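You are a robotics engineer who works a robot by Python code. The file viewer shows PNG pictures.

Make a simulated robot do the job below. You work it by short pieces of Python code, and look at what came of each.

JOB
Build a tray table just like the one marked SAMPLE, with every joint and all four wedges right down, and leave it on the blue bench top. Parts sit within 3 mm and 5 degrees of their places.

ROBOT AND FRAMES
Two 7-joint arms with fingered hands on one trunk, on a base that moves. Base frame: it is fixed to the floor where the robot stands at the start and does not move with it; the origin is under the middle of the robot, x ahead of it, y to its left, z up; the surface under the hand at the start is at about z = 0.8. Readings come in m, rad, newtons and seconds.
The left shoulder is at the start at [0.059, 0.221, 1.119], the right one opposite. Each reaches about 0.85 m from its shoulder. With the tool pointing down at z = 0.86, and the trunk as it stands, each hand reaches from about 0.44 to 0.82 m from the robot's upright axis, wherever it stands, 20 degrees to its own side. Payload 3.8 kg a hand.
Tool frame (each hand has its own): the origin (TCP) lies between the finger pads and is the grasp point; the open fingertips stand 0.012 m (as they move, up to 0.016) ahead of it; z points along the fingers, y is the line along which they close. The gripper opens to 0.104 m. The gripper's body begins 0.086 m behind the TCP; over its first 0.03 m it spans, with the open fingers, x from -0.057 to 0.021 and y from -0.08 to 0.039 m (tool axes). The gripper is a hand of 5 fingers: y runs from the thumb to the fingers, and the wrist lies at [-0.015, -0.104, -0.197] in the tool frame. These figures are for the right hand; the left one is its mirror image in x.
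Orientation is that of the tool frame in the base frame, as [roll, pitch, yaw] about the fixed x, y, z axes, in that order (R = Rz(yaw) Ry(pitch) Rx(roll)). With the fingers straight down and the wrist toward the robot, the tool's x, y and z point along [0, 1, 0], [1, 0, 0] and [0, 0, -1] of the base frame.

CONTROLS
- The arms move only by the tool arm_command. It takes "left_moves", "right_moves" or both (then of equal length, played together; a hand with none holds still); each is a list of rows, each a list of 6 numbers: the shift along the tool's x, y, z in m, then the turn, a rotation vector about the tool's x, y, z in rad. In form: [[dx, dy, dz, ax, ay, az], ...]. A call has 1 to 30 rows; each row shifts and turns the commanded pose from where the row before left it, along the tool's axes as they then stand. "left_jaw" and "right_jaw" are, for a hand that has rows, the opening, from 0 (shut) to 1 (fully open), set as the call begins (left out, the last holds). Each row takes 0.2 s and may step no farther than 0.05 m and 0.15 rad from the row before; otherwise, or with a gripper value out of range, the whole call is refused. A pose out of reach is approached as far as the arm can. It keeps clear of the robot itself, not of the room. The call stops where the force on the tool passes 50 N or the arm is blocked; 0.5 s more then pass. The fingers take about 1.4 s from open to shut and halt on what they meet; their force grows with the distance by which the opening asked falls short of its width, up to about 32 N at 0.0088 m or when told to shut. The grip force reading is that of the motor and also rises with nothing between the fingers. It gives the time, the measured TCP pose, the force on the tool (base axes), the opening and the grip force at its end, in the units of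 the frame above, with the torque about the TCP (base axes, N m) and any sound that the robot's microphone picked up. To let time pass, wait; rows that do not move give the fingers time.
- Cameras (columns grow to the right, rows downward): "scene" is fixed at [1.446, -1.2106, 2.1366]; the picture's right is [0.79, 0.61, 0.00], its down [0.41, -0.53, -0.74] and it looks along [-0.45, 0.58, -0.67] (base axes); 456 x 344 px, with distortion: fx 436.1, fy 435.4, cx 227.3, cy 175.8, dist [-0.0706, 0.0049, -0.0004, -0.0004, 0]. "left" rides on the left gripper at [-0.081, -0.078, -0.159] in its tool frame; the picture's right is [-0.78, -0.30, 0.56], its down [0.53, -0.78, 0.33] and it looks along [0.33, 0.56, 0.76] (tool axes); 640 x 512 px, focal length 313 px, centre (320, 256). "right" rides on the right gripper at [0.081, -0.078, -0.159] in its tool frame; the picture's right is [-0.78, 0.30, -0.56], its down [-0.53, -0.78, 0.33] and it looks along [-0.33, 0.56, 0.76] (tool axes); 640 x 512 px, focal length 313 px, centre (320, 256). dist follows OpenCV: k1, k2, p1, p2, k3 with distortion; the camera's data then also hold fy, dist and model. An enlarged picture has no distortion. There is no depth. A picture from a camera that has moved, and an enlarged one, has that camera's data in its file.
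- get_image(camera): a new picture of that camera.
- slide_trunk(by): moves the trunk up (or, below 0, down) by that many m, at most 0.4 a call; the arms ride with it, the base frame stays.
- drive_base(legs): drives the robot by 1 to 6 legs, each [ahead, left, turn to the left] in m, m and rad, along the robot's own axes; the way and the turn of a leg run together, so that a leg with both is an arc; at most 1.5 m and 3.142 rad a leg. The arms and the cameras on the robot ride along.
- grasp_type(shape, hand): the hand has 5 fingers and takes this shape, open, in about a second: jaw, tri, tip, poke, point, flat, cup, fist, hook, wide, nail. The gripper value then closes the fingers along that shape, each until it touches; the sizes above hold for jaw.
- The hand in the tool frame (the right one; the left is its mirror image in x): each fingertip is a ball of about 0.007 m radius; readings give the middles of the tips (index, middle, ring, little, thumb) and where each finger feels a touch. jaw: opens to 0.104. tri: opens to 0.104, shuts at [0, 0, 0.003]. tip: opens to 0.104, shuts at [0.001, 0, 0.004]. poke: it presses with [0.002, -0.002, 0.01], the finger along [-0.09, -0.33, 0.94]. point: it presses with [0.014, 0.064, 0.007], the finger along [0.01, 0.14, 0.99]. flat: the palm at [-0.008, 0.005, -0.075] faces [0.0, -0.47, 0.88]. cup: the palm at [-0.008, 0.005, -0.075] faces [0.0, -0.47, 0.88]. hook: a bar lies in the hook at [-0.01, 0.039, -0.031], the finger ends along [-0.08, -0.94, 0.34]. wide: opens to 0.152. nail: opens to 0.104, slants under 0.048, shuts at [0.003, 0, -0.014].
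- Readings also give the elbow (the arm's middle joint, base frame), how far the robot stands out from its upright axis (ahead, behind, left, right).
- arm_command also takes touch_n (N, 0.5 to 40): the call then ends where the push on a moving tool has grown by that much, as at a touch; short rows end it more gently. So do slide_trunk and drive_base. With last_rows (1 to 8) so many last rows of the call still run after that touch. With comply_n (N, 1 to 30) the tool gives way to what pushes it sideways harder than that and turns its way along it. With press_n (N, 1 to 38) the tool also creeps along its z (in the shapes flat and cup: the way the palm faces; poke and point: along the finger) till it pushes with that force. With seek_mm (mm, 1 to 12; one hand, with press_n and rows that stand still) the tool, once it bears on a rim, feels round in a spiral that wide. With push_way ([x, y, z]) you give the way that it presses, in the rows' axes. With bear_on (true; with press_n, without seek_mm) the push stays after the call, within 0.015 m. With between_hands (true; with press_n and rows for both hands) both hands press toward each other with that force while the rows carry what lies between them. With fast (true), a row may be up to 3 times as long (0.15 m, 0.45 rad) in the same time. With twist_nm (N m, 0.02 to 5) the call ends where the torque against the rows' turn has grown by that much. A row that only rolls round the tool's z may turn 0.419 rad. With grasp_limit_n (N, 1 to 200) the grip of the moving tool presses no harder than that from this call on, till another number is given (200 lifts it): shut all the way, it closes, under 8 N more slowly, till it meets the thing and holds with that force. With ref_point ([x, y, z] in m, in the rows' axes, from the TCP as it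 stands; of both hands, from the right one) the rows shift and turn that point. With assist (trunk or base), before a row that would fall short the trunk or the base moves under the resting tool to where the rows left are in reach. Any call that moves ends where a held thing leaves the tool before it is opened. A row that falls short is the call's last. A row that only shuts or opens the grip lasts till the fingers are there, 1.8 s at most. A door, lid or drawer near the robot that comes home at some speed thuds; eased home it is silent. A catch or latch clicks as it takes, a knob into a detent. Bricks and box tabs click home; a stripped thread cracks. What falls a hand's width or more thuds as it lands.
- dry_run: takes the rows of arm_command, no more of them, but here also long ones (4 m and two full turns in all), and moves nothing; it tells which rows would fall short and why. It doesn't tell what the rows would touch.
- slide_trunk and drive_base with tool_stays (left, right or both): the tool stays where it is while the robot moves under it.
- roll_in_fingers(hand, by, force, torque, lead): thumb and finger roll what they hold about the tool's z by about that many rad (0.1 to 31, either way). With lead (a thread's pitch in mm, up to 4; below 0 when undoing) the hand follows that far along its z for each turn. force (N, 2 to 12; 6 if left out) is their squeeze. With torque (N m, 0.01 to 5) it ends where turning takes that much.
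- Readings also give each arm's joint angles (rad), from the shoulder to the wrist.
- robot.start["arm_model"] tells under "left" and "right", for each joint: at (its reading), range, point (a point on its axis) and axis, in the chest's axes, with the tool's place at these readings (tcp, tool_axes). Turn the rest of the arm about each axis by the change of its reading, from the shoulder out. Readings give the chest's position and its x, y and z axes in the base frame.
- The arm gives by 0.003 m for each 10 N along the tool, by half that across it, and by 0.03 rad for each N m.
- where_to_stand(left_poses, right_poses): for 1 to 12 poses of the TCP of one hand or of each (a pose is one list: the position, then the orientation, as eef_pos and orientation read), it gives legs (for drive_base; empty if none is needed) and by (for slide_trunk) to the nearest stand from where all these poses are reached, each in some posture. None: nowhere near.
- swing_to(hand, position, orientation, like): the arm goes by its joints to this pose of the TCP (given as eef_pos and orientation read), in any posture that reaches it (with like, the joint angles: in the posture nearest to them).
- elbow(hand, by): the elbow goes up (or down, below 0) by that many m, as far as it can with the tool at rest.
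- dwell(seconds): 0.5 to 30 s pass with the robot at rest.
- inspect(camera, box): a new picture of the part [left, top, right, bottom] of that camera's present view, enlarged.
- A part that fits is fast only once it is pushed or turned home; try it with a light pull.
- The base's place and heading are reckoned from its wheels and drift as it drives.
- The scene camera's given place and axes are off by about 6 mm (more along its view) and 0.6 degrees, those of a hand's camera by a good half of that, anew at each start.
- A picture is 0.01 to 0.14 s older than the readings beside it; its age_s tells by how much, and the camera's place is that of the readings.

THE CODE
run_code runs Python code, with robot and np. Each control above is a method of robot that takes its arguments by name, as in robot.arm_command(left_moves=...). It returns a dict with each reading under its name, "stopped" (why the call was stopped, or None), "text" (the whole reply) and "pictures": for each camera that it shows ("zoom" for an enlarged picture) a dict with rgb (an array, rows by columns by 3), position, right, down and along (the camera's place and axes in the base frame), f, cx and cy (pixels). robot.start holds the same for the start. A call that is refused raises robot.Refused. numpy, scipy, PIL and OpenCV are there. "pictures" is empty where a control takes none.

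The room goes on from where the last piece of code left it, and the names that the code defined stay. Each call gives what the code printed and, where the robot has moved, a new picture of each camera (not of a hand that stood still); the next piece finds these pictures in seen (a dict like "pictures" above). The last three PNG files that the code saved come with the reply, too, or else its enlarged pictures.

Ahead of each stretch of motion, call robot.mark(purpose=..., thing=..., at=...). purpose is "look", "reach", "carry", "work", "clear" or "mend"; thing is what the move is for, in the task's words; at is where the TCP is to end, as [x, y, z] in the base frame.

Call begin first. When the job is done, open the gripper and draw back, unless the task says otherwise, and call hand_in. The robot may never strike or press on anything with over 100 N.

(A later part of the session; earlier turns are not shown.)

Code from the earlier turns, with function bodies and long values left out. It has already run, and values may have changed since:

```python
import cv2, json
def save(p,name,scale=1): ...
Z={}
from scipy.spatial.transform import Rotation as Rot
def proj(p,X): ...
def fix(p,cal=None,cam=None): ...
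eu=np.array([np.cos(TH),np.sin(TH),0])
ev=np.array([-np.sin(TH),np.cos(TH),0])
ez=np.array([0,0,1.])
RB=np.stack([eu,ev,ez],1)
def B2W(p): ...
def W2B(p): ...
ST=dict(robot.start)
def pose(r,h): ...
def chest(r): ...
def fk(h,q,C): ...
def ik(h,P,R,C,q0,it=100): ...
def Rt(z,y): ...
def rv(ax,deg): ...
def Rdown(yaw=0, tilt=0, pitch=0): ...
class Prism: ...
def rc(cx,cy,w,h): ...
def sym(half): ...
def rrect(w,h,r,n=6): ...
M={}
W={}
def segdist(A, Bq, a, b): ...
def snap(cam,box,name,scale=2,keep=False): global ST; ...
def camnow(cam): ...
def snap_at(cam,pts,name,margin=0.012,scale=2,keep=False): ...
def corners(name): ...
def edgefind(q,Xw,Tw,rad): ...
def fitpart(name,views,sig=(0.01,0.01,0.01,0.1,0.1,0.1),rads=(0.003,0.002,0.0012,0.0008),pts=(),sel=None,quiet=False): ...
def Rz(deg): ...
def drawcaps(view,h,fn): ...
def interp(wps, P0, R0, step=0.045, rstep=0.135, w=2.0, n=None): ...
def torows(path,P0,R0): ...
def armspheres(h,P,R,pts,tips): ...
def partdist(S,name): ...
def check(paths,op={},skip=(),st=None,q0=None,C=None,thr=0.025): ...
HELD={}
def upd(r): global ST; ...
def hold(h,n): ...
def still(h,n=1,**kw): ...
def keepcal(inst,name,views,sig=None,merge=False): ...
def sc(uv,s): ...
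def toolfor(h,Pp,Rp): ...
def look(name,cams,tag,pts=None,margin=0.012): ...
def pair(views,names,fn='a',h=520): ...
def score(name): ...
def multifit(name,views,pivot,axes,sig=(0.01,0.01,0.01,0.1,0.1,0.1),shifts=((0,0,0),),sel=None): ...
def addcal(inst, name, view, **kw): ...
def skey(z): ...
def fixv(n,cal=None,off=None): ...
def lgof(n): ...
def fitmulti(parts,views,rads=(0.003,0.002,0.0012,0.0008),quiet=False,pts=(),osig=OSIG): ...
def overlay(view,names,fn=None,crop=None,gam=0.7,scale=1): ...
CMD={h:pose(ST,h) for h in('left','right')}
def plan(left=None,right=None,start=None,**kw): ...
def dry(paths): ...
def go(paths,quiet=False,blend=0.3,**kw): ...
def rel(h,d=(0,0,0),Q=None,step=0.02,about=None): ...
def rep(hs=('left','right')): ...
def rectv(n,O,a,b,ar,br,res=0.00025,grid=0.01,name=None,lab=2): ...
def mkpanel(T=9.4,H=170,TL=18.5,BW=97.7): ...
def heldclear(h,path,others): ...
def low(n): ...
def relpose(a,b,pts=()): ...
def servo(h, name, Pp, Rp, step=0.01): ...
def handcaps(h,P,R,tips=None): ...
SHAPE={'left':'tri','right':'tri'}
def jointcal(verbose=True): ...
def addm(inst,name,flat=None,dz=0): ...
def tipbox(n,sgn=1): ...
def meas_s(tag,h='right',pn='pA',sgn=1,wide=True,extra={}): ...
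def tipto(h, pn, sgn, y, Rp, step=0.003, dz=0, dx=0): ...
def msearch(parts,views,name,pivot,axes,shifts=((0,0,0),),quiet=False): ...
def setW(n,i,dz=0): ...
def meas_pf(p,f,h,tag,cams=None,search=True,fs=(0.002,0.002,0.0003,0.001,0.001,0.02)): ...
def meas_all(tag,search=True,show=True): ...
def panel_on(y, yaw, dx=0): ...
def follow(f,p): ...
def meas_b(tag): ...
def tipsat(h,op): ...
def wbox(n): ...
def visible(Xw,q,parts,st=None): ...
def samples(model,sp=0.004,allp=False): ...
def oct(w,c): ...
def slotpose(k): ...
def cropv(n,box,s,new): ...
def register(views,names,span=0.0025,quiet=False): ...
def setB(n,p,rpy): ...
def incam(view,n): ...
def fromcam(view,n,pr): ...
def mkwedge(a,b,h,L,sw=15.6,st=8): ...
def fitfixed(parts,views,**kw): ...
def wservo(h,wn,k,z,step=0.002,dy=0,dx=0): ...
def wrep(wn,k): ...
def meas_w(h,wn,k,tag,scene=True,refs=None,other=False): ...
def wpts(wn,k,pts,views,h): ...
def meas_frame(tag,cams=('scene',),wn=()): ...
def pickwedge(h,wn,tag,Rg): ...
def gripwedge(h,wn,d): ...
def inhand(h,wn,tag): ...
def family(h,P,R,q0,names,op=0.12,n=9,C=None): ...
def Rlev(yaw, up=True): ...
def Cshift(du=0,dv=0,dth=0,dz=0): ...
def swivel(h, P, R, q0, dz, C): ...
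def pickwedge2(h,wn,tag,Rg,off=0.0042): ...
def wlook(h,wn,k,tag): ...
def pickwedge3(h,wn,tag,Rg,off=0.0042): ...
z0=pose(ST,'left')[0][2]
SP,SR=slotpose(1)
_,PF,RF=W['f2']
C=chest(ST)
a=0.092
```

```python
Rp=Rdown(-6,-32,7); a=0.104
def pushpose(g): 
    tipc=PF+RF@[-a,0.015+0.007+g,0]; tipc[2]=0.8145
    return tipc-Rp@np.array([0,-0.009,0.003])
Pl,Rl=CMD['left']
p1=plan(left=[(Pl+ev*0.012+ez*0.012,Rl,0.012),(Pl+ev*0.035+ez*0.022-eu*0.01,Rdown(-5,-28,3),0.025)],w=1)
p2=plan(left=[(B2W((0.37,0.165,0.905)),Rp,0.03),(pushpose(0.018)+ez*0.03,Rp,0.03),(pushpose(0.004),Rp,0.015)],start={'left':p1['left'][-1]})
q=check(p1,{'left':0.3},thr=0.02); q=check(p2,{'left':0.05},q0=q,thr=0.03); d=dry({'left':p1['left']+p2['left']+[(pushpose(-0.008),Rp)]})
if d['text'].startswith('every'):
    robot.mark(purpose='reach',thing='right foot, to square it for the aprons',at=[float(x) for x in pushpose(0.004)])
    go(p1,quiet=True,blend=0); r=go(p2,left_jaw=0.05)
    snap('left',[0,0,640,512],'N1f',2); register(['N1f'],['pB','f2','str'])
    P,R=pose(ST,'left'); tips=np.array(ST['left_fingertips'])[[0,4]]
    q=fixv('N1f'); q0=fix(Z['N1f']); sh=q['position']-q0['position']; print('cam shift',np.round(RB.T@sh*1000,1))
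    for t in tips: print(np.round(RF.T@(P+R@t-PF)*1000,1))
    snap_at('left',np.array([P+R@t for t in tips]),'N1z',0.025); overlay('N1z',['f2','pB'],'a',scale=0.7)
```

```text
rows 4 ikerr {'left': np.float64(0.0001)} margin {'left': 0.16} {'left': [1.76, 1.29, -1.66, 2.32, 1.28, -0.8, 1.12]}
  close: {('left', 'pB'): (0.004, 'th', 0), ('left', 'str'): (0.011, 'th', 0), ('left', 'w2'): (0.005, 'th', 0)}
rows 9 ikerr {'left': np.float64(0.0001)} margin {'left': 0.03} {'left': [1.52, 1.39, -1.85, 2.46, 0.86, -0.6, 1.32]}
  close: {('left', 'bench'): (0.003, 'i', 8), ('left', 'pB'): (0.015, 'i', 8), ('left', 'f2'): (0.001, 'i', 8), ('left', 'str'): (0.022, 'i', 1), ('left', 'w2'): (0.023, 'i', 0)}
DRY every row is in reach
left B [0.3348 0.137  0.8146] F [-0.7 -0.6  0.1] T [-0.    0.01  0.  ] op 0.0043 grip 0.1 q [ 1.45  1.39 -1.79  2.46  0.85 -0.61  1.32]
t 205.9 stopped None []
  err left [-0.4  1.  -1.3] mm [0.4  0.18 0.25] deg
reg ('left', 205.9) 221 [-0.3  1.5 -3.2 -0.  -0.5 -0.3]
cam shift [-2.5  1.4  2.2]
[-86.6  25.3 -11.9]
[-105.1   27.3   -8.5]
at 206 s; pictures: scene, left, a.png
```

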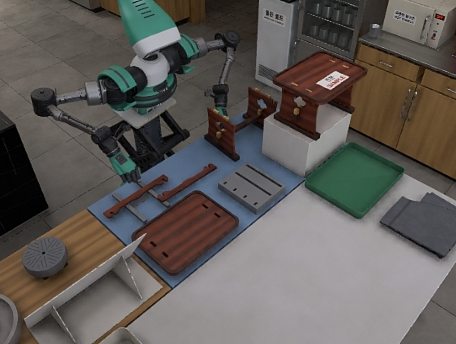

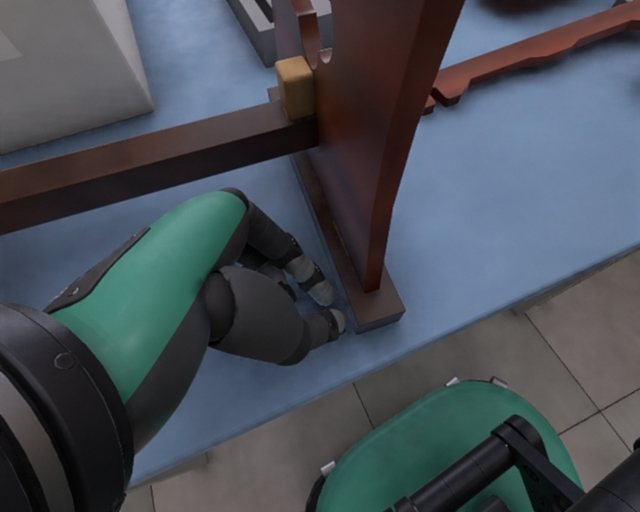

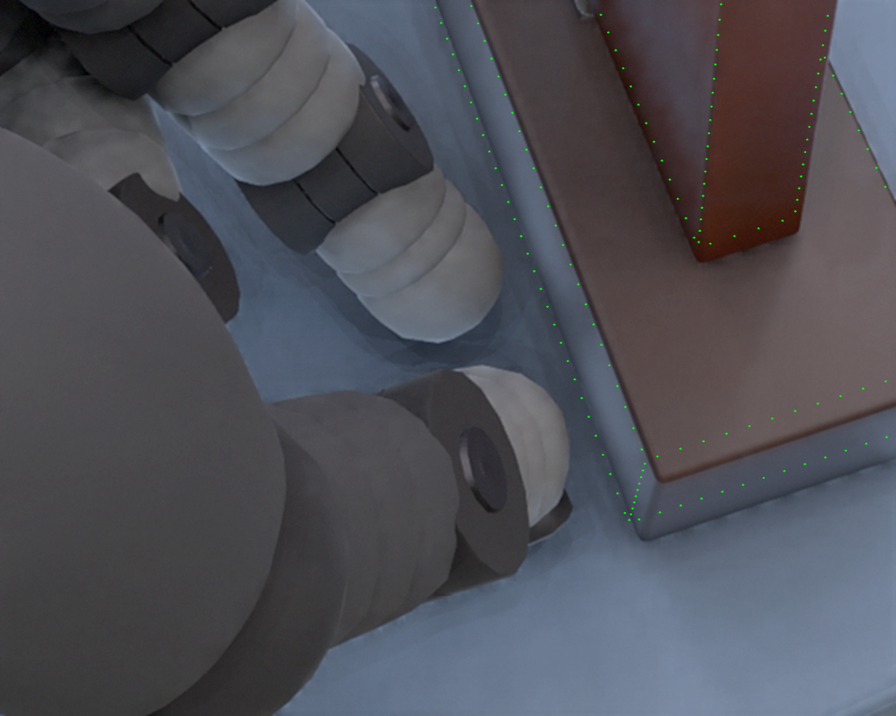

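```python
robot.mark(purpose='work',thing='square the right foot for the aprons',at=[float(x) for x in CMD['left'][0]-RF[:,1]*0.0102])
r=go(plan(left=[rel('left',-RF[:,1]*0.0102+ez*0.0005,step=0.002)],w=1),touch_n=9)
def frame2(tag,cams=('scene',),shifts=((0,0),(0.002,1.5),(0.003,2.5))):
    vs=look('pB',cams,tag+'B')+look('pA',cams,tag+'A')+look('str',cams,tag+'S')
    FT=(0.002,0.002,0.0002,0.001,0.001,0.03); PN=(0.002,0.002,0.0003,0.02,0.002,0.03); W0=dict(W); best=None
    for dv,dy in shifts:
        W.update(W0)
        for n in('pB','f2'): W[n]=(W0[n][0],W0[n][1]-ev*dv,rv(ez,dy)@W0[n][2])
        s=fitmulti({'pB':PN,'f2':FT},vs[:1],rads=(0.003,0.0015,0.0008),quiet=True)
        if best is None or s>best[0]: best=(s,dict(W))
    W.update(best[1]); pr={'str':(0.002,0.002,0.0004,0.002,0.01,0.01),'pA':PN,'pB':PN,'f1':FT,'f2':FT}
    fitmulti(pr,vs,rads=(0.002,0.0012,0.0008),quiet=True)
    for n in pr: print(n,W2B(W[n][1]),np.round(np.degrees(Rot.from_matrix(RB.T@W[n][2]).as_euler('xyz')),2))
    for k,n in enumerate(['w4','w2','w3','w1']): W[n]=(W[n][0],)+slotpose(k)
    spacing(); return vs
def notch(pn,side,z=0.170): _,P,R=W[pn]; return P+R@[0.072*side,0,z]
def spacing():
    print('notch spacing far/near',[round(np.linalg.norm(notch('pA',s)-notch('pB',s))*1000,1) for s in(1,-1)],'base',round(np.linalg.norm(W['pA'][1]-W['pB'][1])*1000,1),'heading',[round(np.degrees(np.arctan2(-(RB.T@(notch('pA',s)-notch('pB',s)))[0],(RB.T@(notch('pA',s)-notch('pB',s)))[1])),2) for s in(1,-1)])
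vs=frame2('N2'); pair(vs[:2],['pA','pB','f1','f2','str','w1','w3','w4'],'b',h=600)
```

```text
left B [0.3344 0.1287 0.8151] F [0.7 1.  0.5] T [0.01 0.03 0.05] op 0.0044 grip 0.0 q [ 1.5   1.36 -1.84  2.47  0.8  -0.63  1.39]
t 207.6 stopped None ['left_touch: [[-0.0038, 0.0111, 0.0113], -, -, -, -]']
  err left [ 0.3  2.2 -0.4] mm [0.12 0.05 0.08] deg
str [0.4343 0.2321 0.8723] [-0.13  1.04 -3.15]
pA [0.4424 0.3658 0.823 ] [ 0.09 -0.03 -2.51]
pB [0.4261 0.0972 0.8226] [ 0.09  0.05 -3.49]
f1 [0.4429 0.3665 0.8225] [ 0.01 -0.   -2.51]
f2 [0.4266 0.0981 0.8223] [-0.02 -0.02 -3.53]
notch spacing far/near [np.float64(270.3), np.float64(267.8)] base 269.1 heading [np.float64(-3.4), np.float64(-3.41)]
at 208 s; pictures: scene, left, b.png
```

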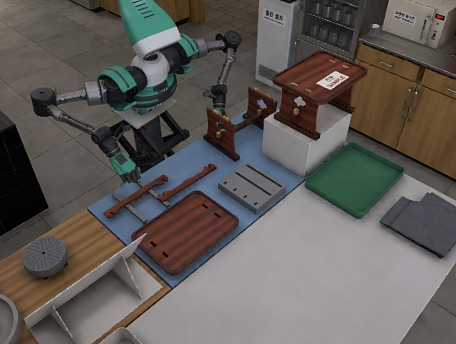

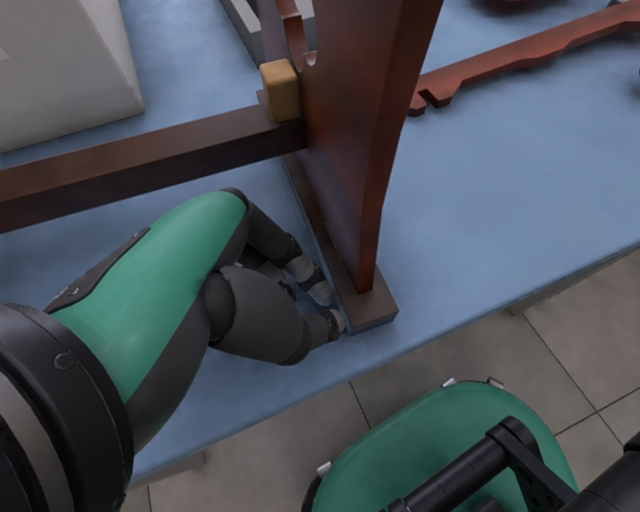

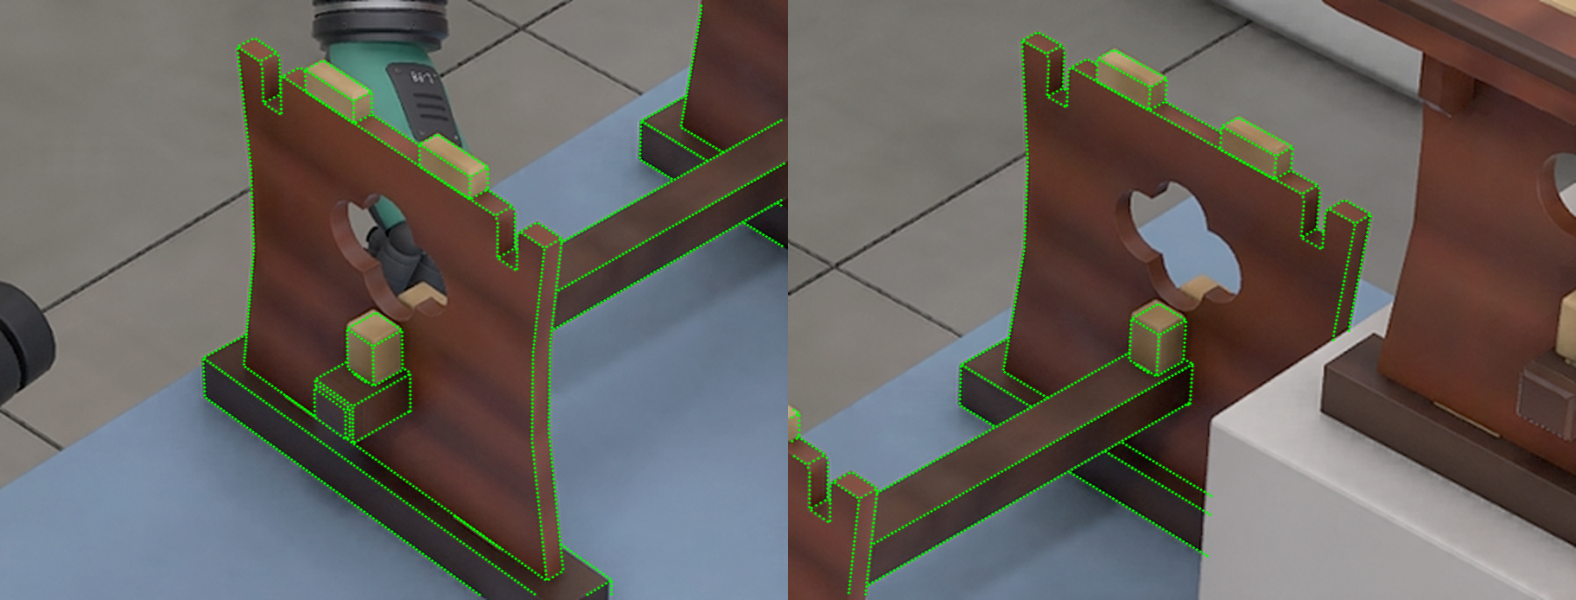

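```python
r=go(plan(left=[rel('left',-RF[:,1]*0.0019,step=0.001)],w=0.5),touch_n=9,blend=0)
vs=frame2('N3',shifts=((0,0),(0.001,0.8)))
```

```text
left B [0.3332 0.1259 0.8143] F [-0.4  0.7 -0.6] T [-0.01 -0.01  0.02] op 0.0051 grip 0.0 q [ 1.5   1.35 -1.84  2.47  0.79 -0.63  1.4 ]
t 208.7 stopped None ['left_touch: [[-0.0043, 0.011, 0.0121], -, -, -, -]']
  err left [-0.9 -0.2 -0.9] mm [0.04 0.02 0.02] deg
str [0.4342 0.2318 0.8723] [-0.16  1.04 -3.13]
pA [0.4423 0.3658 0.823 ] [ 0.1  -0.03 -2.49]
pB [0.4261 0.0962 0.8226] [ 0.08  0.08 -2.64]
f1 [0.4429 0.3665 0.8225] [ 0.02 -0.   -2.52]
f2 [0.4266 0.0971 0.8223] [-0.02 -0.03 -2.74]
notch spacing far/near [np.float64(270.2), np.float64(269.8)] base 270.1 heading [np.float64(-3.38), np.float64(-3.38)]
at 209 s; pictures: scene, 835_zoom.png, 837_zoom.png, 839_zoom.png
```

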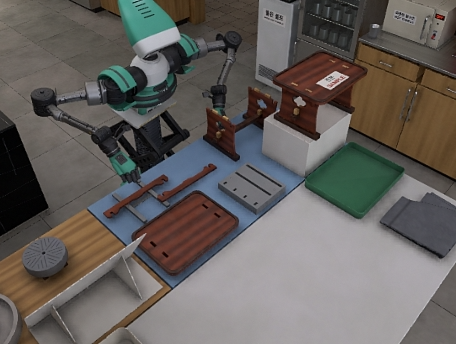

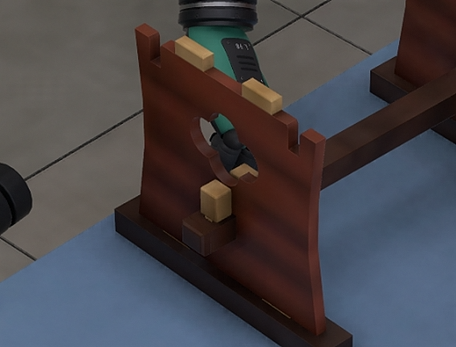

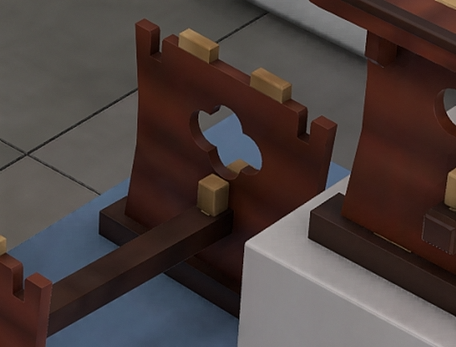

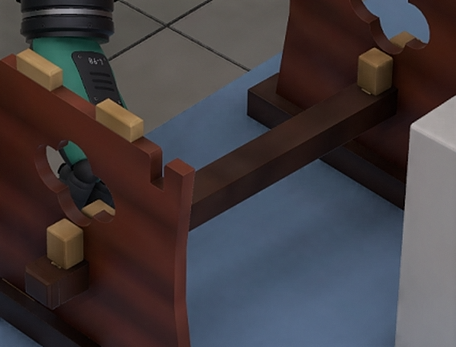

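```python
print([(pr.ax,pr.lo,pr.hi,np.round(pr.loops[0]*1000,1).tolist()) for pr in M[W['str'][0]]][:1])
_,PS,RS=W['str']; hw=max(abs(corners('str')-PS)@np.abs(RS[:,0])*0+np.abs((corners('str')-PS)@RS[:,0])); print(hw)
Rq=Rdown(-6,-32,0); ti=np.array(ST['left_fingertips'])[0]
def sp(g): return PS+RS@[-(hw+0.007+g),-0.088,0.005]-Rq@ti
Pl,Rl=CMD['left']
p=plan(left=[(Pl+ev*0.012+ez*0.008+eu*0.005,Rl,0.012),(sp(0.025)-ez*0.005,Rq,0.03),(sp(0.004),Rq,0.012)],w=1.5)
q=check(p,{'left':0.05},thr=0.02); d=dry({'left':p['left']+[(sp(-0.005),Rq)]})
if d['text'].startswith('every'):
    robot.mark(purpose='work',thing='square the frame by the stretcher',at=[float(x) for x in sp(-0.004)])
    r=go(p)
    snap('left',[0,0,640,512],'N4f',2); register(['N4f'],['pB','f2','str'])
    P,R=pose(ST,'left'); tips=np.array(ST['left_fingertips'])[[0,4]]
    q=fixv('N4f'); q0=fix(Z['N4f']); sh=q['position']-q0['position']; print('cam shift',np.round(RB.T@sh*1000,1))
    for t in tips: print(np.round(RS.T@(P+R@t-PS)*1000,1))
    snap_at('left',np.array([P+R@t for t in tips]),'N4z',0.025); overlay('N4z',['str','pB'],'a',scale=0.7)
```

```text
[(2, -0.01, 0.01, [[-11.8, -172.0], [11.8, -172.0], [11.8, 172.0], [-11.8, 172.0]])]
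0.011800000000000243
rows 7 ikerr {'left': np.float64(0.0002)} margin {'left': 0.05} {'left': [1.65, 1.38, -1.75, 2.39, 1.1, -0.6, 1.15]}
  close: {('left', 'bench'): (0.004, 'i', 0), ('left', 'pB'): (0.014, 'i', 0), ('left', 'f2'): (0.001, 'i', 0), ('left', 'str'): (-0.001, 'l', 5)}
DRY every row is in reach
left B [0.3971 0.149  0.8799] F [ 0.2 -0.7  0.5] T [ 0.    0.   -0.02] op 0.0051 grip 0.1 q [ 1.62  1.38 -1.72  2.39  1.1  -0.6   1.15]
t 210.4 stopped None []
  err left [ 0.3 -0.8 -1.1] mm [-0.09 -0.07 -0.22] deg
reg ('left', 210.4) 232 [-0.6  0.3 -0.2 -1.1 -1.1  1.6]
cam shift [-0.1  0.7  0.1]
[-23.7 -87.9   4.7]
[-42.3 -85.4   4.6]
at 210 s; pictures: scene, left, a.png
```

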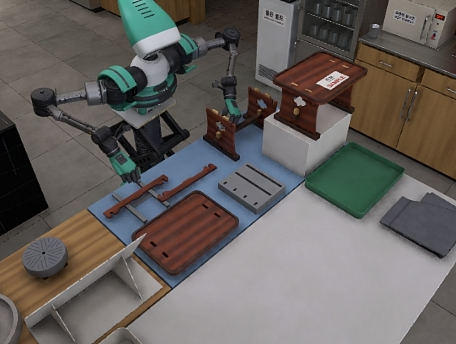

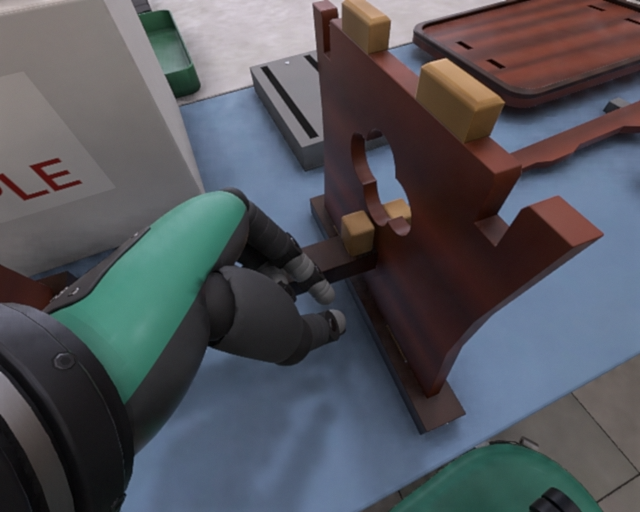

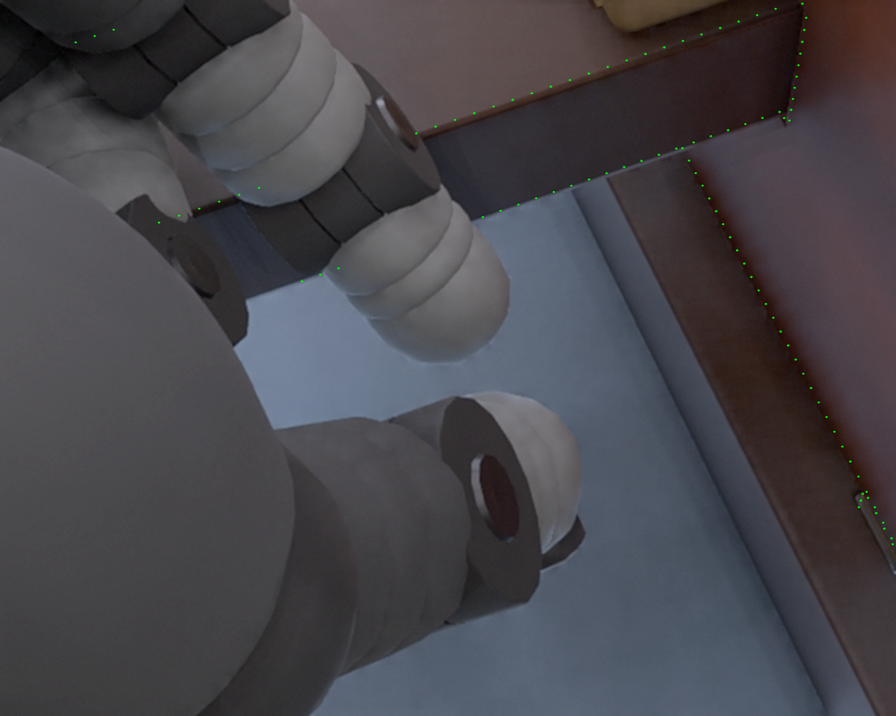

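```python
P,R=pose(ST,'left')
snap_at('scene',np.array([P+ev*0.06,P,P+ez*0.06]),'N4s',0.03)
q=fixv('N4s'); im=overlay('N4s',['str'],gam=0.5)
S,Nn=armspheres('left',P,R,fk('left',np.array(ST['left_joint angles']),chest(ST))[2],np.array(ST['left_fingertips']))
d=partdist(S,'str'); print([(Nn[i],round(d[i],4)) for i in np.argsort(d)[:8]]); print(ST['left_fingertips'])
save(im,'a.png'); vs=frame2('N4m',shifts=((0,0),))
```

```text
[('l', np.float64(-0.0013)), ('i', np.float64(0.0001)), ('i', np.float64(0.0012)), ('l', np.float64(0.0012)), ('i', np.float64(0.002)), ('i', np.float64(0.0034)), ('l', np.float64(0.0046)), ('l', np.float64(0.0048))]
[[-0.0011, 0.009, 0.0034], [0.0092, -0.0042, -0.0464], [0.0243, -0.0078, -0.0547], [0.0367, -0.008, -0.0617], [0.0, -0.0097, 0.0024]]
str [0.4341 0.2318 0.8722] [-0.16  1.21 -3.11]
pA [0.4424 0.3658 0.823 ] [ 0.1  -0.03 -2.5 ]
pB [0.4261 0.0961 0.8226] [ 0.05  0.1  -2.62]
f1 [0.443  0.3665 0.8225] [ 0.01 -0.   -2.59]
f2 [0.4265 0.0971 0.8223] [-0.02 -0.04 -2.72]
notch spacing far/near [np.float64(270.1), np.float64(269.8)] base 270.2 heading [np.float64(-3.37), np.float64(-3.37)]
at 210 s; pictures: a.png
```

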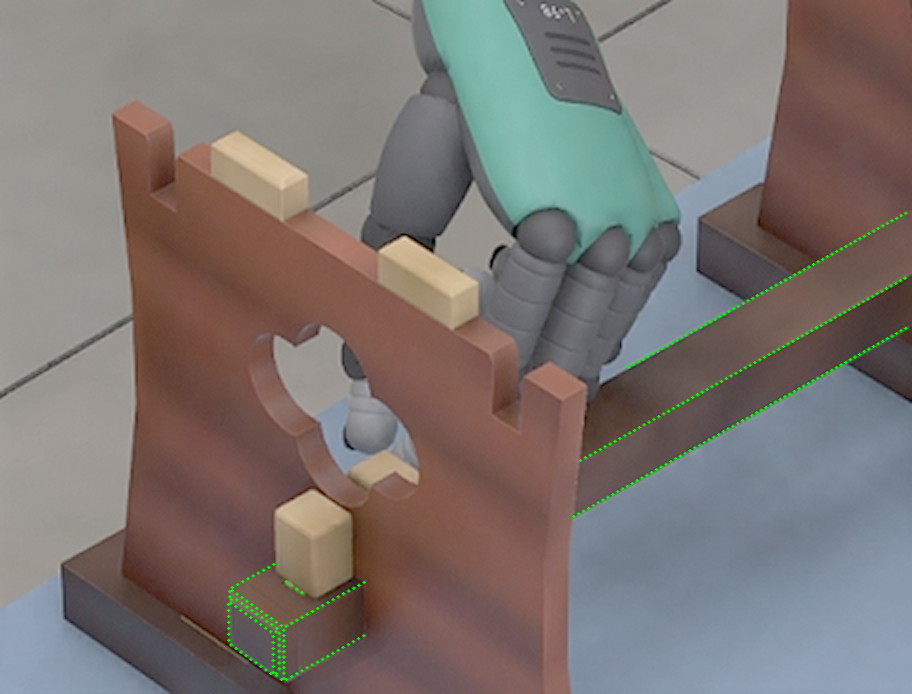

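```python
r=go(plan(left=[rel('left',RS[:,0]*0.0068,step=0.0017)],w=0.5),touch_n=9)
vs=frame2('N5',shifts=((0,0),)); pair(vs[:1],['pA','pB','f1','f2','str','w1','w3','w4'],'b',h=600)
```

```text
left B [0.4019 0.1497 0.8811] F [-1.2 -0.2  1.3] T [ 0.01  0.01 -0.02] op 0.003 grip 0.0 q [ 1.62  1.37 -1.71  2.37  1.12 -0.6   1.14]
t 211.8 stopped None ['left_touch: [[-0.0001, 0.0181, -0.0009], -, -, -, -]']
  err left [-1.8  0.8  1. ] mm [-0.04 -0.12 -0.06] deg
str [0.4352 0.232  0.8721] [-0.15  1.28 -2.77]
pA [0.4425 0.3657 0.823 ] [ 0.04 -0.04 -2.49]
pB [0.4281 0.0962 0.8226] [ 0.08  0.09 -2.67]
f1 [0.443  0.3665 0.8225] [ 0.01 -0.   -2.6 ]
f2 [0.4282 0.0972 0.8222] [-0.03 -0.04 -2.73]
notch spacing far/near [np.float64(270.2), np.float64(269.8)] base 269.9 heading [np.float64(-2.98), np.float64(-2.98)]
at 212 s; pictures: scene, left, b.png
```

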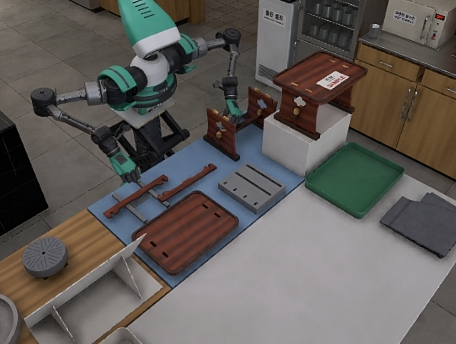

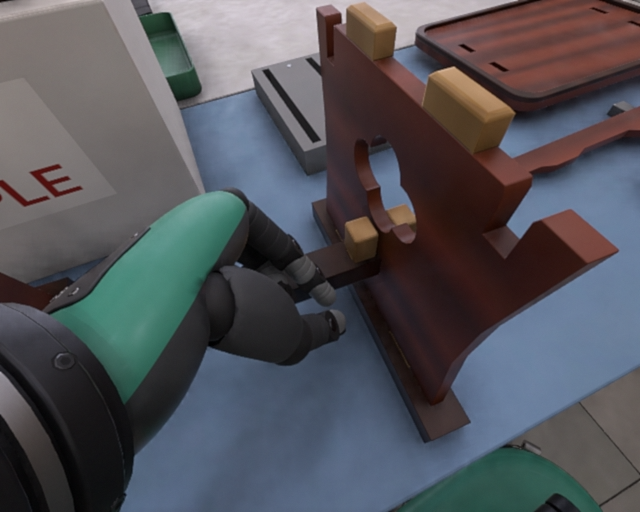

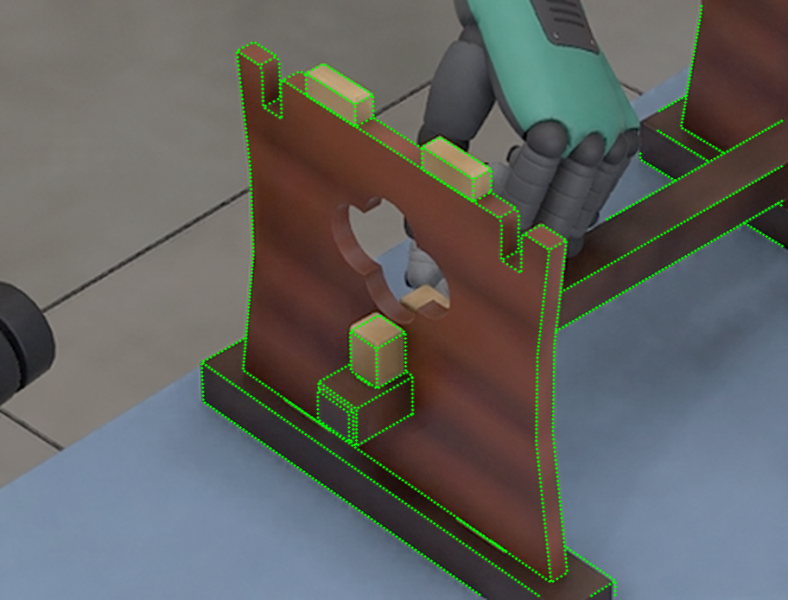

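```python
snap('right',[0,0,640,512],'P0f',2)
v1=look('a1',['scene'],'P0a'); v2=look('a2',['scene','right'],'P0b'); v3=look('top',['scene','right'],'P0t')
register(['P0f'],['a2','a1','top'])
AP=(0.001,0.002,0.002,0.02,0.01,0.02)
fitmulti({'a1':AP,'a2':AP,'top':(0.002,0.002,0.001,0.005,0.005,0.01)},['P0f']+v1+v2+v3,rads=(0.002,0.0012,0.0008))
pair(['P0as','P0bs'],['a1','a2'],'a',h=600); overlay('P0br',['a1','a2'],'b')
```

```text
reg ('right', 211.8) 311 [-1.   1.6  1.  -1.5  2.1  1.8]
a1 B [ 0.5114 -0.1745  0.813 ] rpy [-90.67  87.35 -90.55] [('P0f', 225, 0.28), ('P0as', 308, 0.21), ('P0bs', 76, 0.35), ('P0br', 138, 0.27), ('P0ts', 130, 0.33), ('P0tr', 142, 0.28)]
a2 B [ 0.3876 -0.3836  0.8193] rpy [-164.88  -89.88  165.22] [('P0f', 266, 0.19), ('P0as', 92, 0.17), ('P0bs', 338, 0.26), ('P0br', 266, 0.14), ('P0ts', 101, 0.27)]
top B [ 0.6973 -0.3681  0.8317] rpy [-0.01  0.26  0.18] [('P0f', 212, 0.29), ('P0as', 23, 0.38), ('P0br', 57, 0.07), ('P0ts', 405, 0.37), ('P0tr', 211, 0.1)]
  off {('right', 211.8): [-0.8, 1.5, 0.9, -0.6, 1.2, 0.6]}
at 212 s; pictures: a.png, b.png
```

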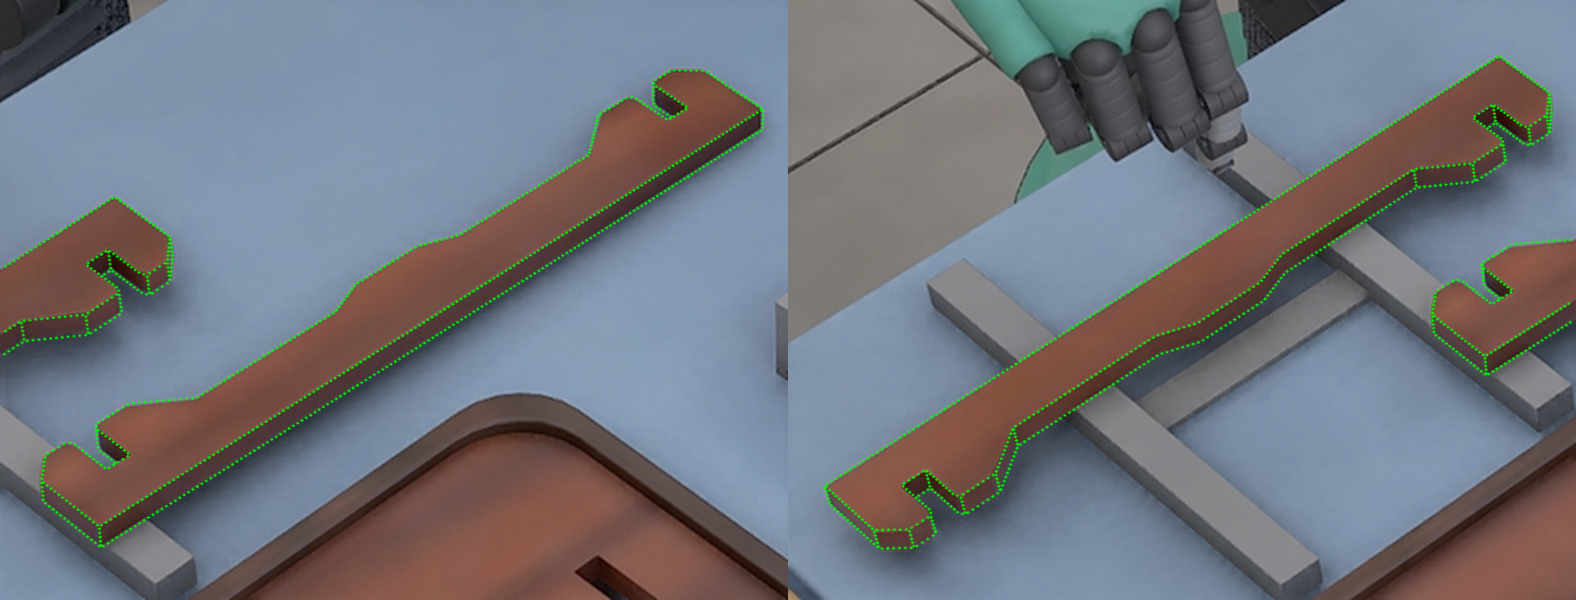

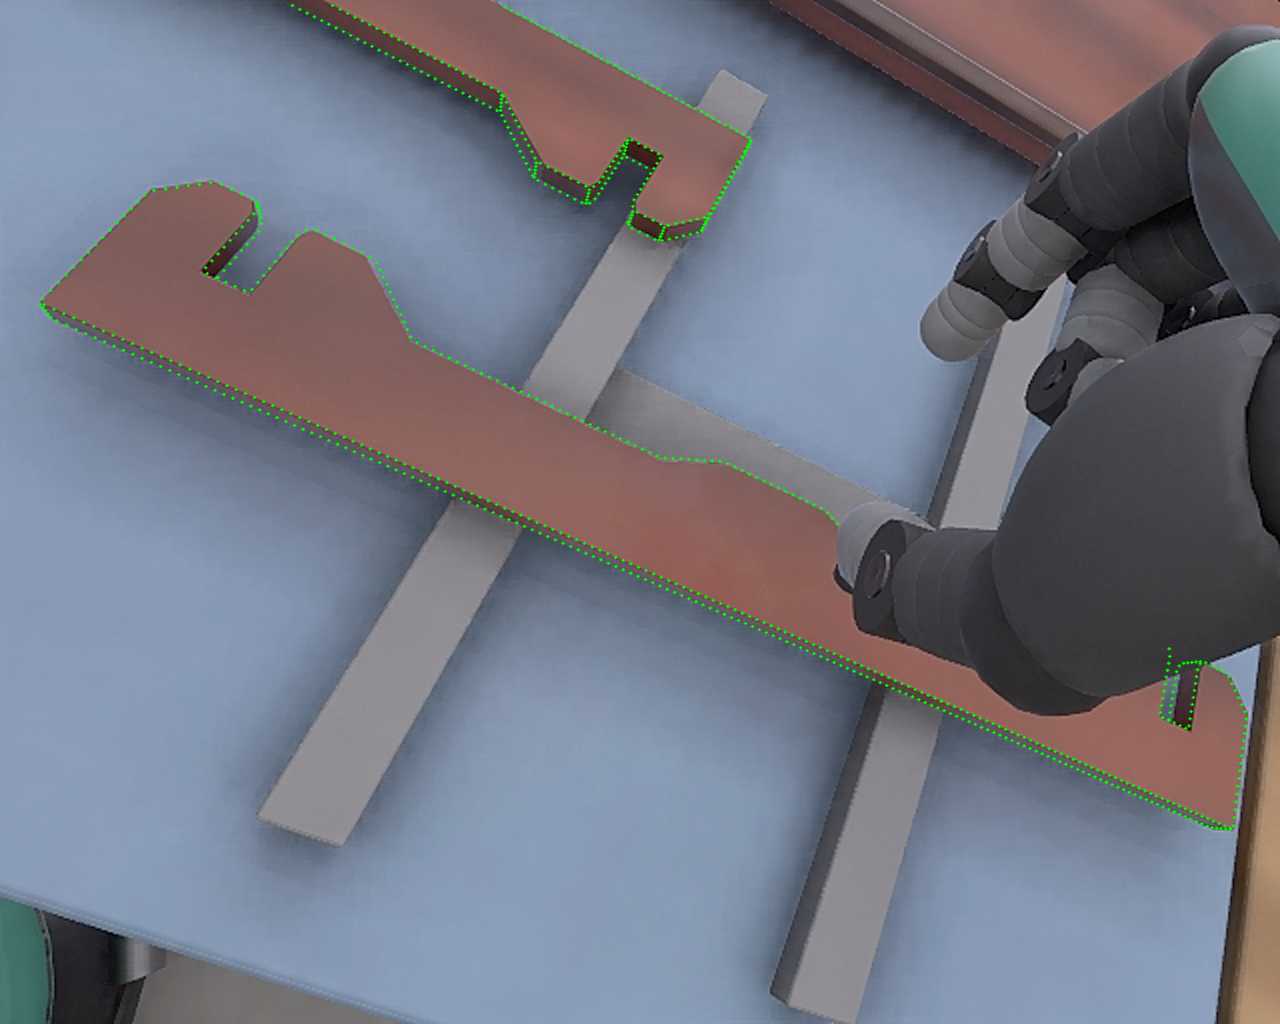

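```python
def apronpose(side,z=0.0):
    A,Bq=notch('pA',side),notch('pB',side); y=(A-Bq); y[2]=0; y/=np.linalg.norm(y)
    return 0.5*(A+Bq)+ez*z, np.stack([np.cross(y,ez),y,ez],1)
def graspA(Pa,Ra,t,flip=False):
    # tool z along the apron's x, tool y along its z (flip: thumb on the straight edge)
    R=Rt(Ra[:,0],Ra[:,2]*(-1 if flip else 1))@rv([0,1,0],t)
    return Pa-Ra[:,2]*0.016-R[:,2]*0.0032,R
tL=-8
_,P1,R1=W['a1']; Pg,Rg=graspA(P1,R1,tL); print(W2B(Pg),RB.T@Rg[:,2])
SHAPE['left']='tip'
Pl,Rl=CMD['left']; Pl2=Pl+RS[:,0]*0.0012
w=[(Pl2-RS[:,0]*0.006+ez*0.02+ev*0.005,Rl,0.012),(B2W((0.42,0.175,0.98)),Rdown(-4,-28,3),0.04),(B2W((0.45,0.14,1.065)),Rdown(0,-25,0)),(B2W((0.48,0.0,1.05)),Rdown(0,-18)),(Pg+ez*0.12+ev*0.03,Rg),(Pg+ez*0.05,Rg,0.03)]
pA1=plan(left=w,start={'left':(Pl2,Rl)}); q=check(pA1,{'left':0.05},thr=0.04); print(W2B(fk('left',q['left'],C)[2][3]))
SHAPE['left']='tri'
q=check({'left':[(Pg,Rg)]},{'left':0.5},q0=q,thr=0.04); qg=q; print(W2B(fk('left',q['left'],C)[2][3]))
HELD['left']=('a1',Rg.T@(P1-Pg),Rg.T@R1)
PF_,RF_=apronpose(1); print(W2B(PF_))
def apw(p,ang,yaw=-3):  # apron top-edge centre at p (B), stood up by ang deg (90 = upright)
    return toolfor('left',B2W(p),Rz(yaw)@rv([0,1,0],90-ang))
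for name,w in (('A',[(Pg+ez*0.04,Rg,0.02),apw((0.52,-0.13,0.98),10,0),apw((0.52,-0.02,1.09),35),apw((0.53,0.15,1.11),55),apw((0.525,0.228,1.10),80),toolfor('left',PF_+ez*0.055,RF_),toolfor('left',PF_,RF_)]),):
    p=plan(left=w,start={'left':(Pg,Rg)}); q=check(p,{'left':0.3},q0=qg,skip=('a1',),thr=0.05); heldclear('left',p['left'],['pA','pB','box','sample','rack','top','a2']); print(W2B(fk('left',q['left'],C)[2][3]))
    qq=qg['left']
    for k,(P,R) in enumerate(p['left']):
        qq,e=ik('left',P,R,C,qq,30); pts=fk('left',qq,C)[2]
        if k%2==0: print(k,np.round(qq,2),round(e,4),'wrist',np.round(W2B(pts[5]),2),'elbow',np.round(W2B(pts[3]),2))
HELD.pop('left'); SHAPE['left']='tip'
```

```text
[ 0.4955 -0.1739  0.8162] [-0.0001 -0.1848 -0.9828]
rows 18 ikerr {'left': np.float64(0.0001)} margin {'left': 0.13} {'left': [1.82, -0.13, -1.81, 1.46, 0.99, -1.17, 1.74]}
  close: {('left', 'pB'): (0.036, 'i', 0), ('left', 'str'): (-0.003, 'i', 0), ('left', 'a1'): (0.036, 'i', 17), ('left', 'w2'): (0.02, 'i', 0)}
[0.3253 0.1914 1.1302]
rows 1 ikerr {'left': np.float64(0.0)} margin {'left': 0.24} {'left': [1.75, -0.16, -1.88, 1.41, 0.92, -1.11, 1.79]}
  close: {('left', 'bench'): (0.002, 'm', 0), ('left', 'a1'): (0.008, 'th', 0)}
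[0.3246 0.1843 1.1055]
[0.5073 0.2275 0.9928]
rows 20 ikerr {'left': np.float64(0.0002)} margin {'left': 0.06} {'left': [1.62, 1.08, -2.23, 2.05, -1.41, -1.5, 2.49]}
  close: {('left', 'bench'): (0.007, 'm', 0), ('left', 'str'): (0.028, 'palm', 19), ('left', 'top'): (0.045, 'i', 0)}
  held: {'pA': (0.0, 18), 'pB': (0.0, 18), 'box': (0.066, 17), 'sample': (0.059, 13), 'rack': (0.096, 2), 'top': (0.055, 0), 'a2': (0.048, 0)}
[0.1606 0.4881 1.077 ]
0 [ 1.75 -0.16 -1.88  1.42  0.92 -1.12  1.79] 0.0 wrist [ 0.39 -0.12  1.01] elbow [0.32 0.19 1.11]
2 [ 1.82 -0.13 -1.82  1.47  0.97 -1.17  1.76] 0.0 wrist [ 0.39 -0.12  1.05] elbow [0.33 0.19 1.13]
4 [ 1.97 -0.03 -1.75  1.62  0.99 -1.26  1.75] 0.0 wrist [ 0.37 -0.1   1.12] elbow [0.32 0.22 1.17]
6 [ 2.11  0.15 -1.72  1.85  0.91 -1.31  1.78] 0.0 wrist [ 0.35 -0.05  1.16] elbow [0.31 0.27 1.21]
8 [ 2.21  0.41 -1.76  2.13  0.69 -1.31  1.83] 0.0 wrist [0.32 0.02 1.18] elbow [0.27 0.34 1.24]
10 [ 2.24  0.72 -1.86  2.34  0.39 -1.23  1.85] 0.0001 wrist [0.3  0.11 1.16] elbow [0.23 0.42 1.22]
12 [ 2.2   1.07 -1.99  2.44 -0.   -1.06  1.87] 0.0001 wrist [0.3  0.19 1.12] elbow [0.16 0.48 1.18]
14 [ 2.04  1.27 -2.07  2.42 -0.61 -0.98  2.09] 0.0002 wrist [0.3  0.25 1.06] elbow [0.11 0.51 1.13]
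16 [ 1.84  1.27 -2.15  2.28 -1.19 -1.19  2.39] 0.0001 wrist [0.31 0.28 0.98] elbow [0.11 0.51 1.11]
18 [ 1.65  1.1  -2.22  2.08 -1.4  -1.47  2.48] 0.0 wrist [0.31 0.28 0.88] elbow [0.16 0.49 1.08]
at 212 s; pictures: none, as the robot has not moved
```

```python
pB1=p
d=dry({'left':pA1['left']+[(Pg,Rg)]+pB1['left']})
if d['text'].startswith('every'):
    r=go(plan(left=[(Pl2,Rl,0.001)],w=0.01),blend=0,quiet=True)
    robot.mark(purpose='reach',thing='first apron',at=[float(x) for x in Pg])
    r=go(pA1)
    r=robot.grasp_type(shape='tri',hand='left'); upd(r); SHAPE['left']='tri'; rep(['left'])
    vs=frame2('P1',shifts=((0,0),))
    snap('left',[0,0,640,512],'P1f',2); register(['P1f'],['a1','a2','top']); overlay('P1f',['a1','a2','top'],'a',scale=0.8)
    q=fixv('P1f'); q0=fix(Z['P1f']); sh=q['position']-q0['position']; print('cam shift',np.round(RB.T@sh*1000,1))
```

```text
DRY every row is in reach
left B [ 0.4951 -0.1751  0.8652] F [0.2 0.  0.4] T [ 0.   -0.02  0.02] op 0.0027 grip 0.0 q [ 1.66 -0.11 -1.66  1.45  0.84 -1.29  1.66]
t 216.5 stopped None []
  err left [-0.3 -1.2 -1. ] mm [-0.06  0.06  0.13] deg
left B [ 0.4952 -0.1749  0.8653] F [ 0.1  0.  -0.3] T [ 0.01 -0.02  0.01] op 0.0964 grip 0.1 q [ 1.66 -0.11 -1.66  1.46  0.84 -1.29  1.66]
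t 217.4 stopped None []
str [0.4369 0.2321 0.872 ] [-0.13  1.1  -2.09]
pA [0.4425 0.3658 0.823 ] [ 0.06 -0.03 -2.5 ]
pB [0.4315 0.0962 0.8226] [ 0.12  0.05 -2.49]
f1 [0.443  0.3665 0.8225] [ 0.01 -0.   -2.47]
f2 [0.4317 0.097  0.8222] [-0.04 -0.05 -2.56]
notch spacing far/near [np.float64(270.0), np.float64(270.0)] base 269.8 heading [np.float64(-2.28), np.float64(-2.28)]
reg ('left', 217.4) 195 [ 0.8  0.1  0.4  0.1 -0.2 -0.6]
cam shift [-0.  -0.5 -0.7]
at 218 s; pictures: scene, left, a.png
```

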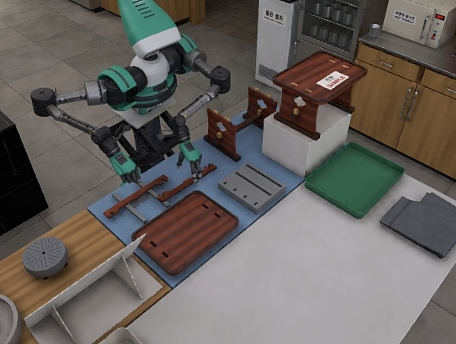

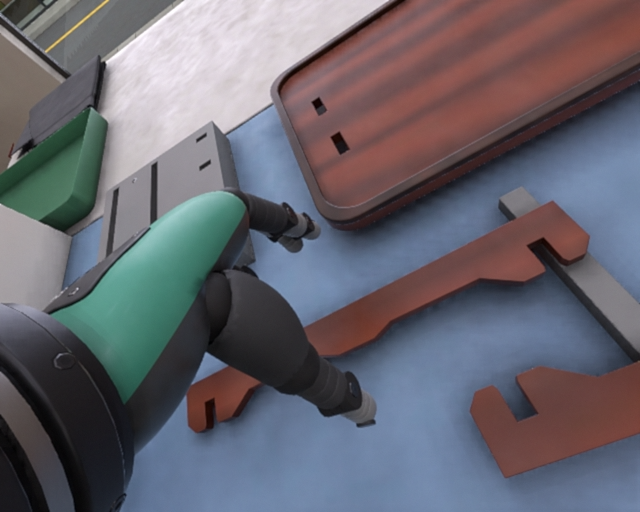

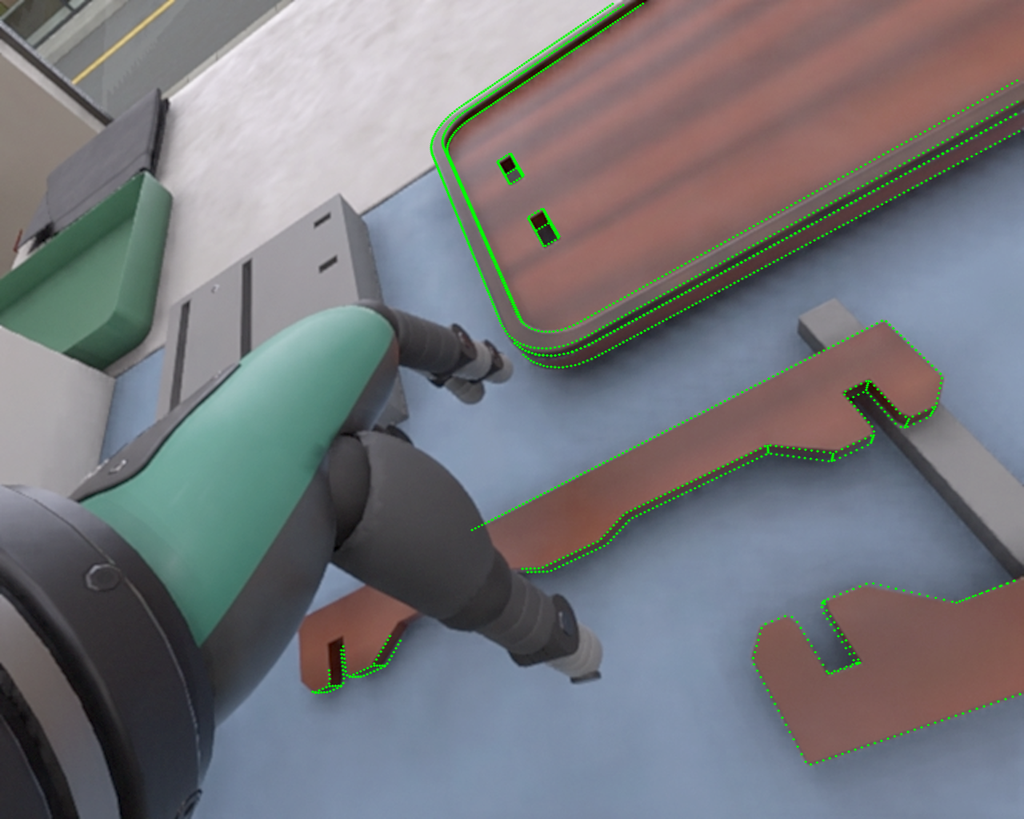

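```python
_,P1,R1=W['a1']; Pg,Rg=graspA(P1,R1,tL)
r=go(plan(left=[(Pg+ez*0.015,Rg,0.016),(Pg,Rg,0.007)],w=1.5),left_jaw=0.46)
snap('left',[0,0,640,512],'P2f',2); register(['P2f'],['a1','a2','top'])
q=fixv('P2f'); q0=fix(Z['P2f']); sh=q['position']-q0['position']; print('cam shift',np.round(RB.T@sh*1000,1))
P,R=pose(ST,'left'); tips=np.array(ST['left_fingertips'])[[0,1,4]]
for t in tips: print(np.round(R1.T@(P+R@t-P1)*1000,1))
X=np.array([P+R@t for t in tips])
snap_at('scene',X,'P2s',0.03); snap_at('right',X,'P2r',0.03); 
def tipov(v,X,names):
    im=overlay(v,names,gam=0.6); q=fixv(v)
    for x in X:
        u=proj(q,x); cv2.circle(im,(int(u[0]),int(u[1])),int(0.007*q['f']/((x-q['position'])@q['along'])),(255,255,0),1)
    return im
ims=[tipov(v,X,['a1']) for v in('P2s','P2r') if v in Z]; save(np.concatenate([cv2.resize(i,(int(i.shape[1]*600/i.shape[0]),600)) for i in ims],1),'a.png')
```

```text
left B [ 0.4963 -0.1738  0.8173] F [-0.2  0.4  0.4] T [-0.02  0.01 -0.03] op 0.0479 grip 0.1 q [ 1.47 -0.11 -1.62  1.41  0.65 -1.29  1.6 ]
t 219.6 stopped None []
  err left [0.8 0.1 1.1] mm [-0.06  0.06  0.13] deg
reg ('left', 219.6) 211 [-1.   1.3  0.6  0.4 -0.3  0.1]
cam shift [-0.4  1.6 -0.7]
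[-1.9 -9.3 15.6]
[ 1.1  9.1 15.7]
[ -1.3  -0.3 -47.5]
at 220 s; pictures: scene, left, a.png
```

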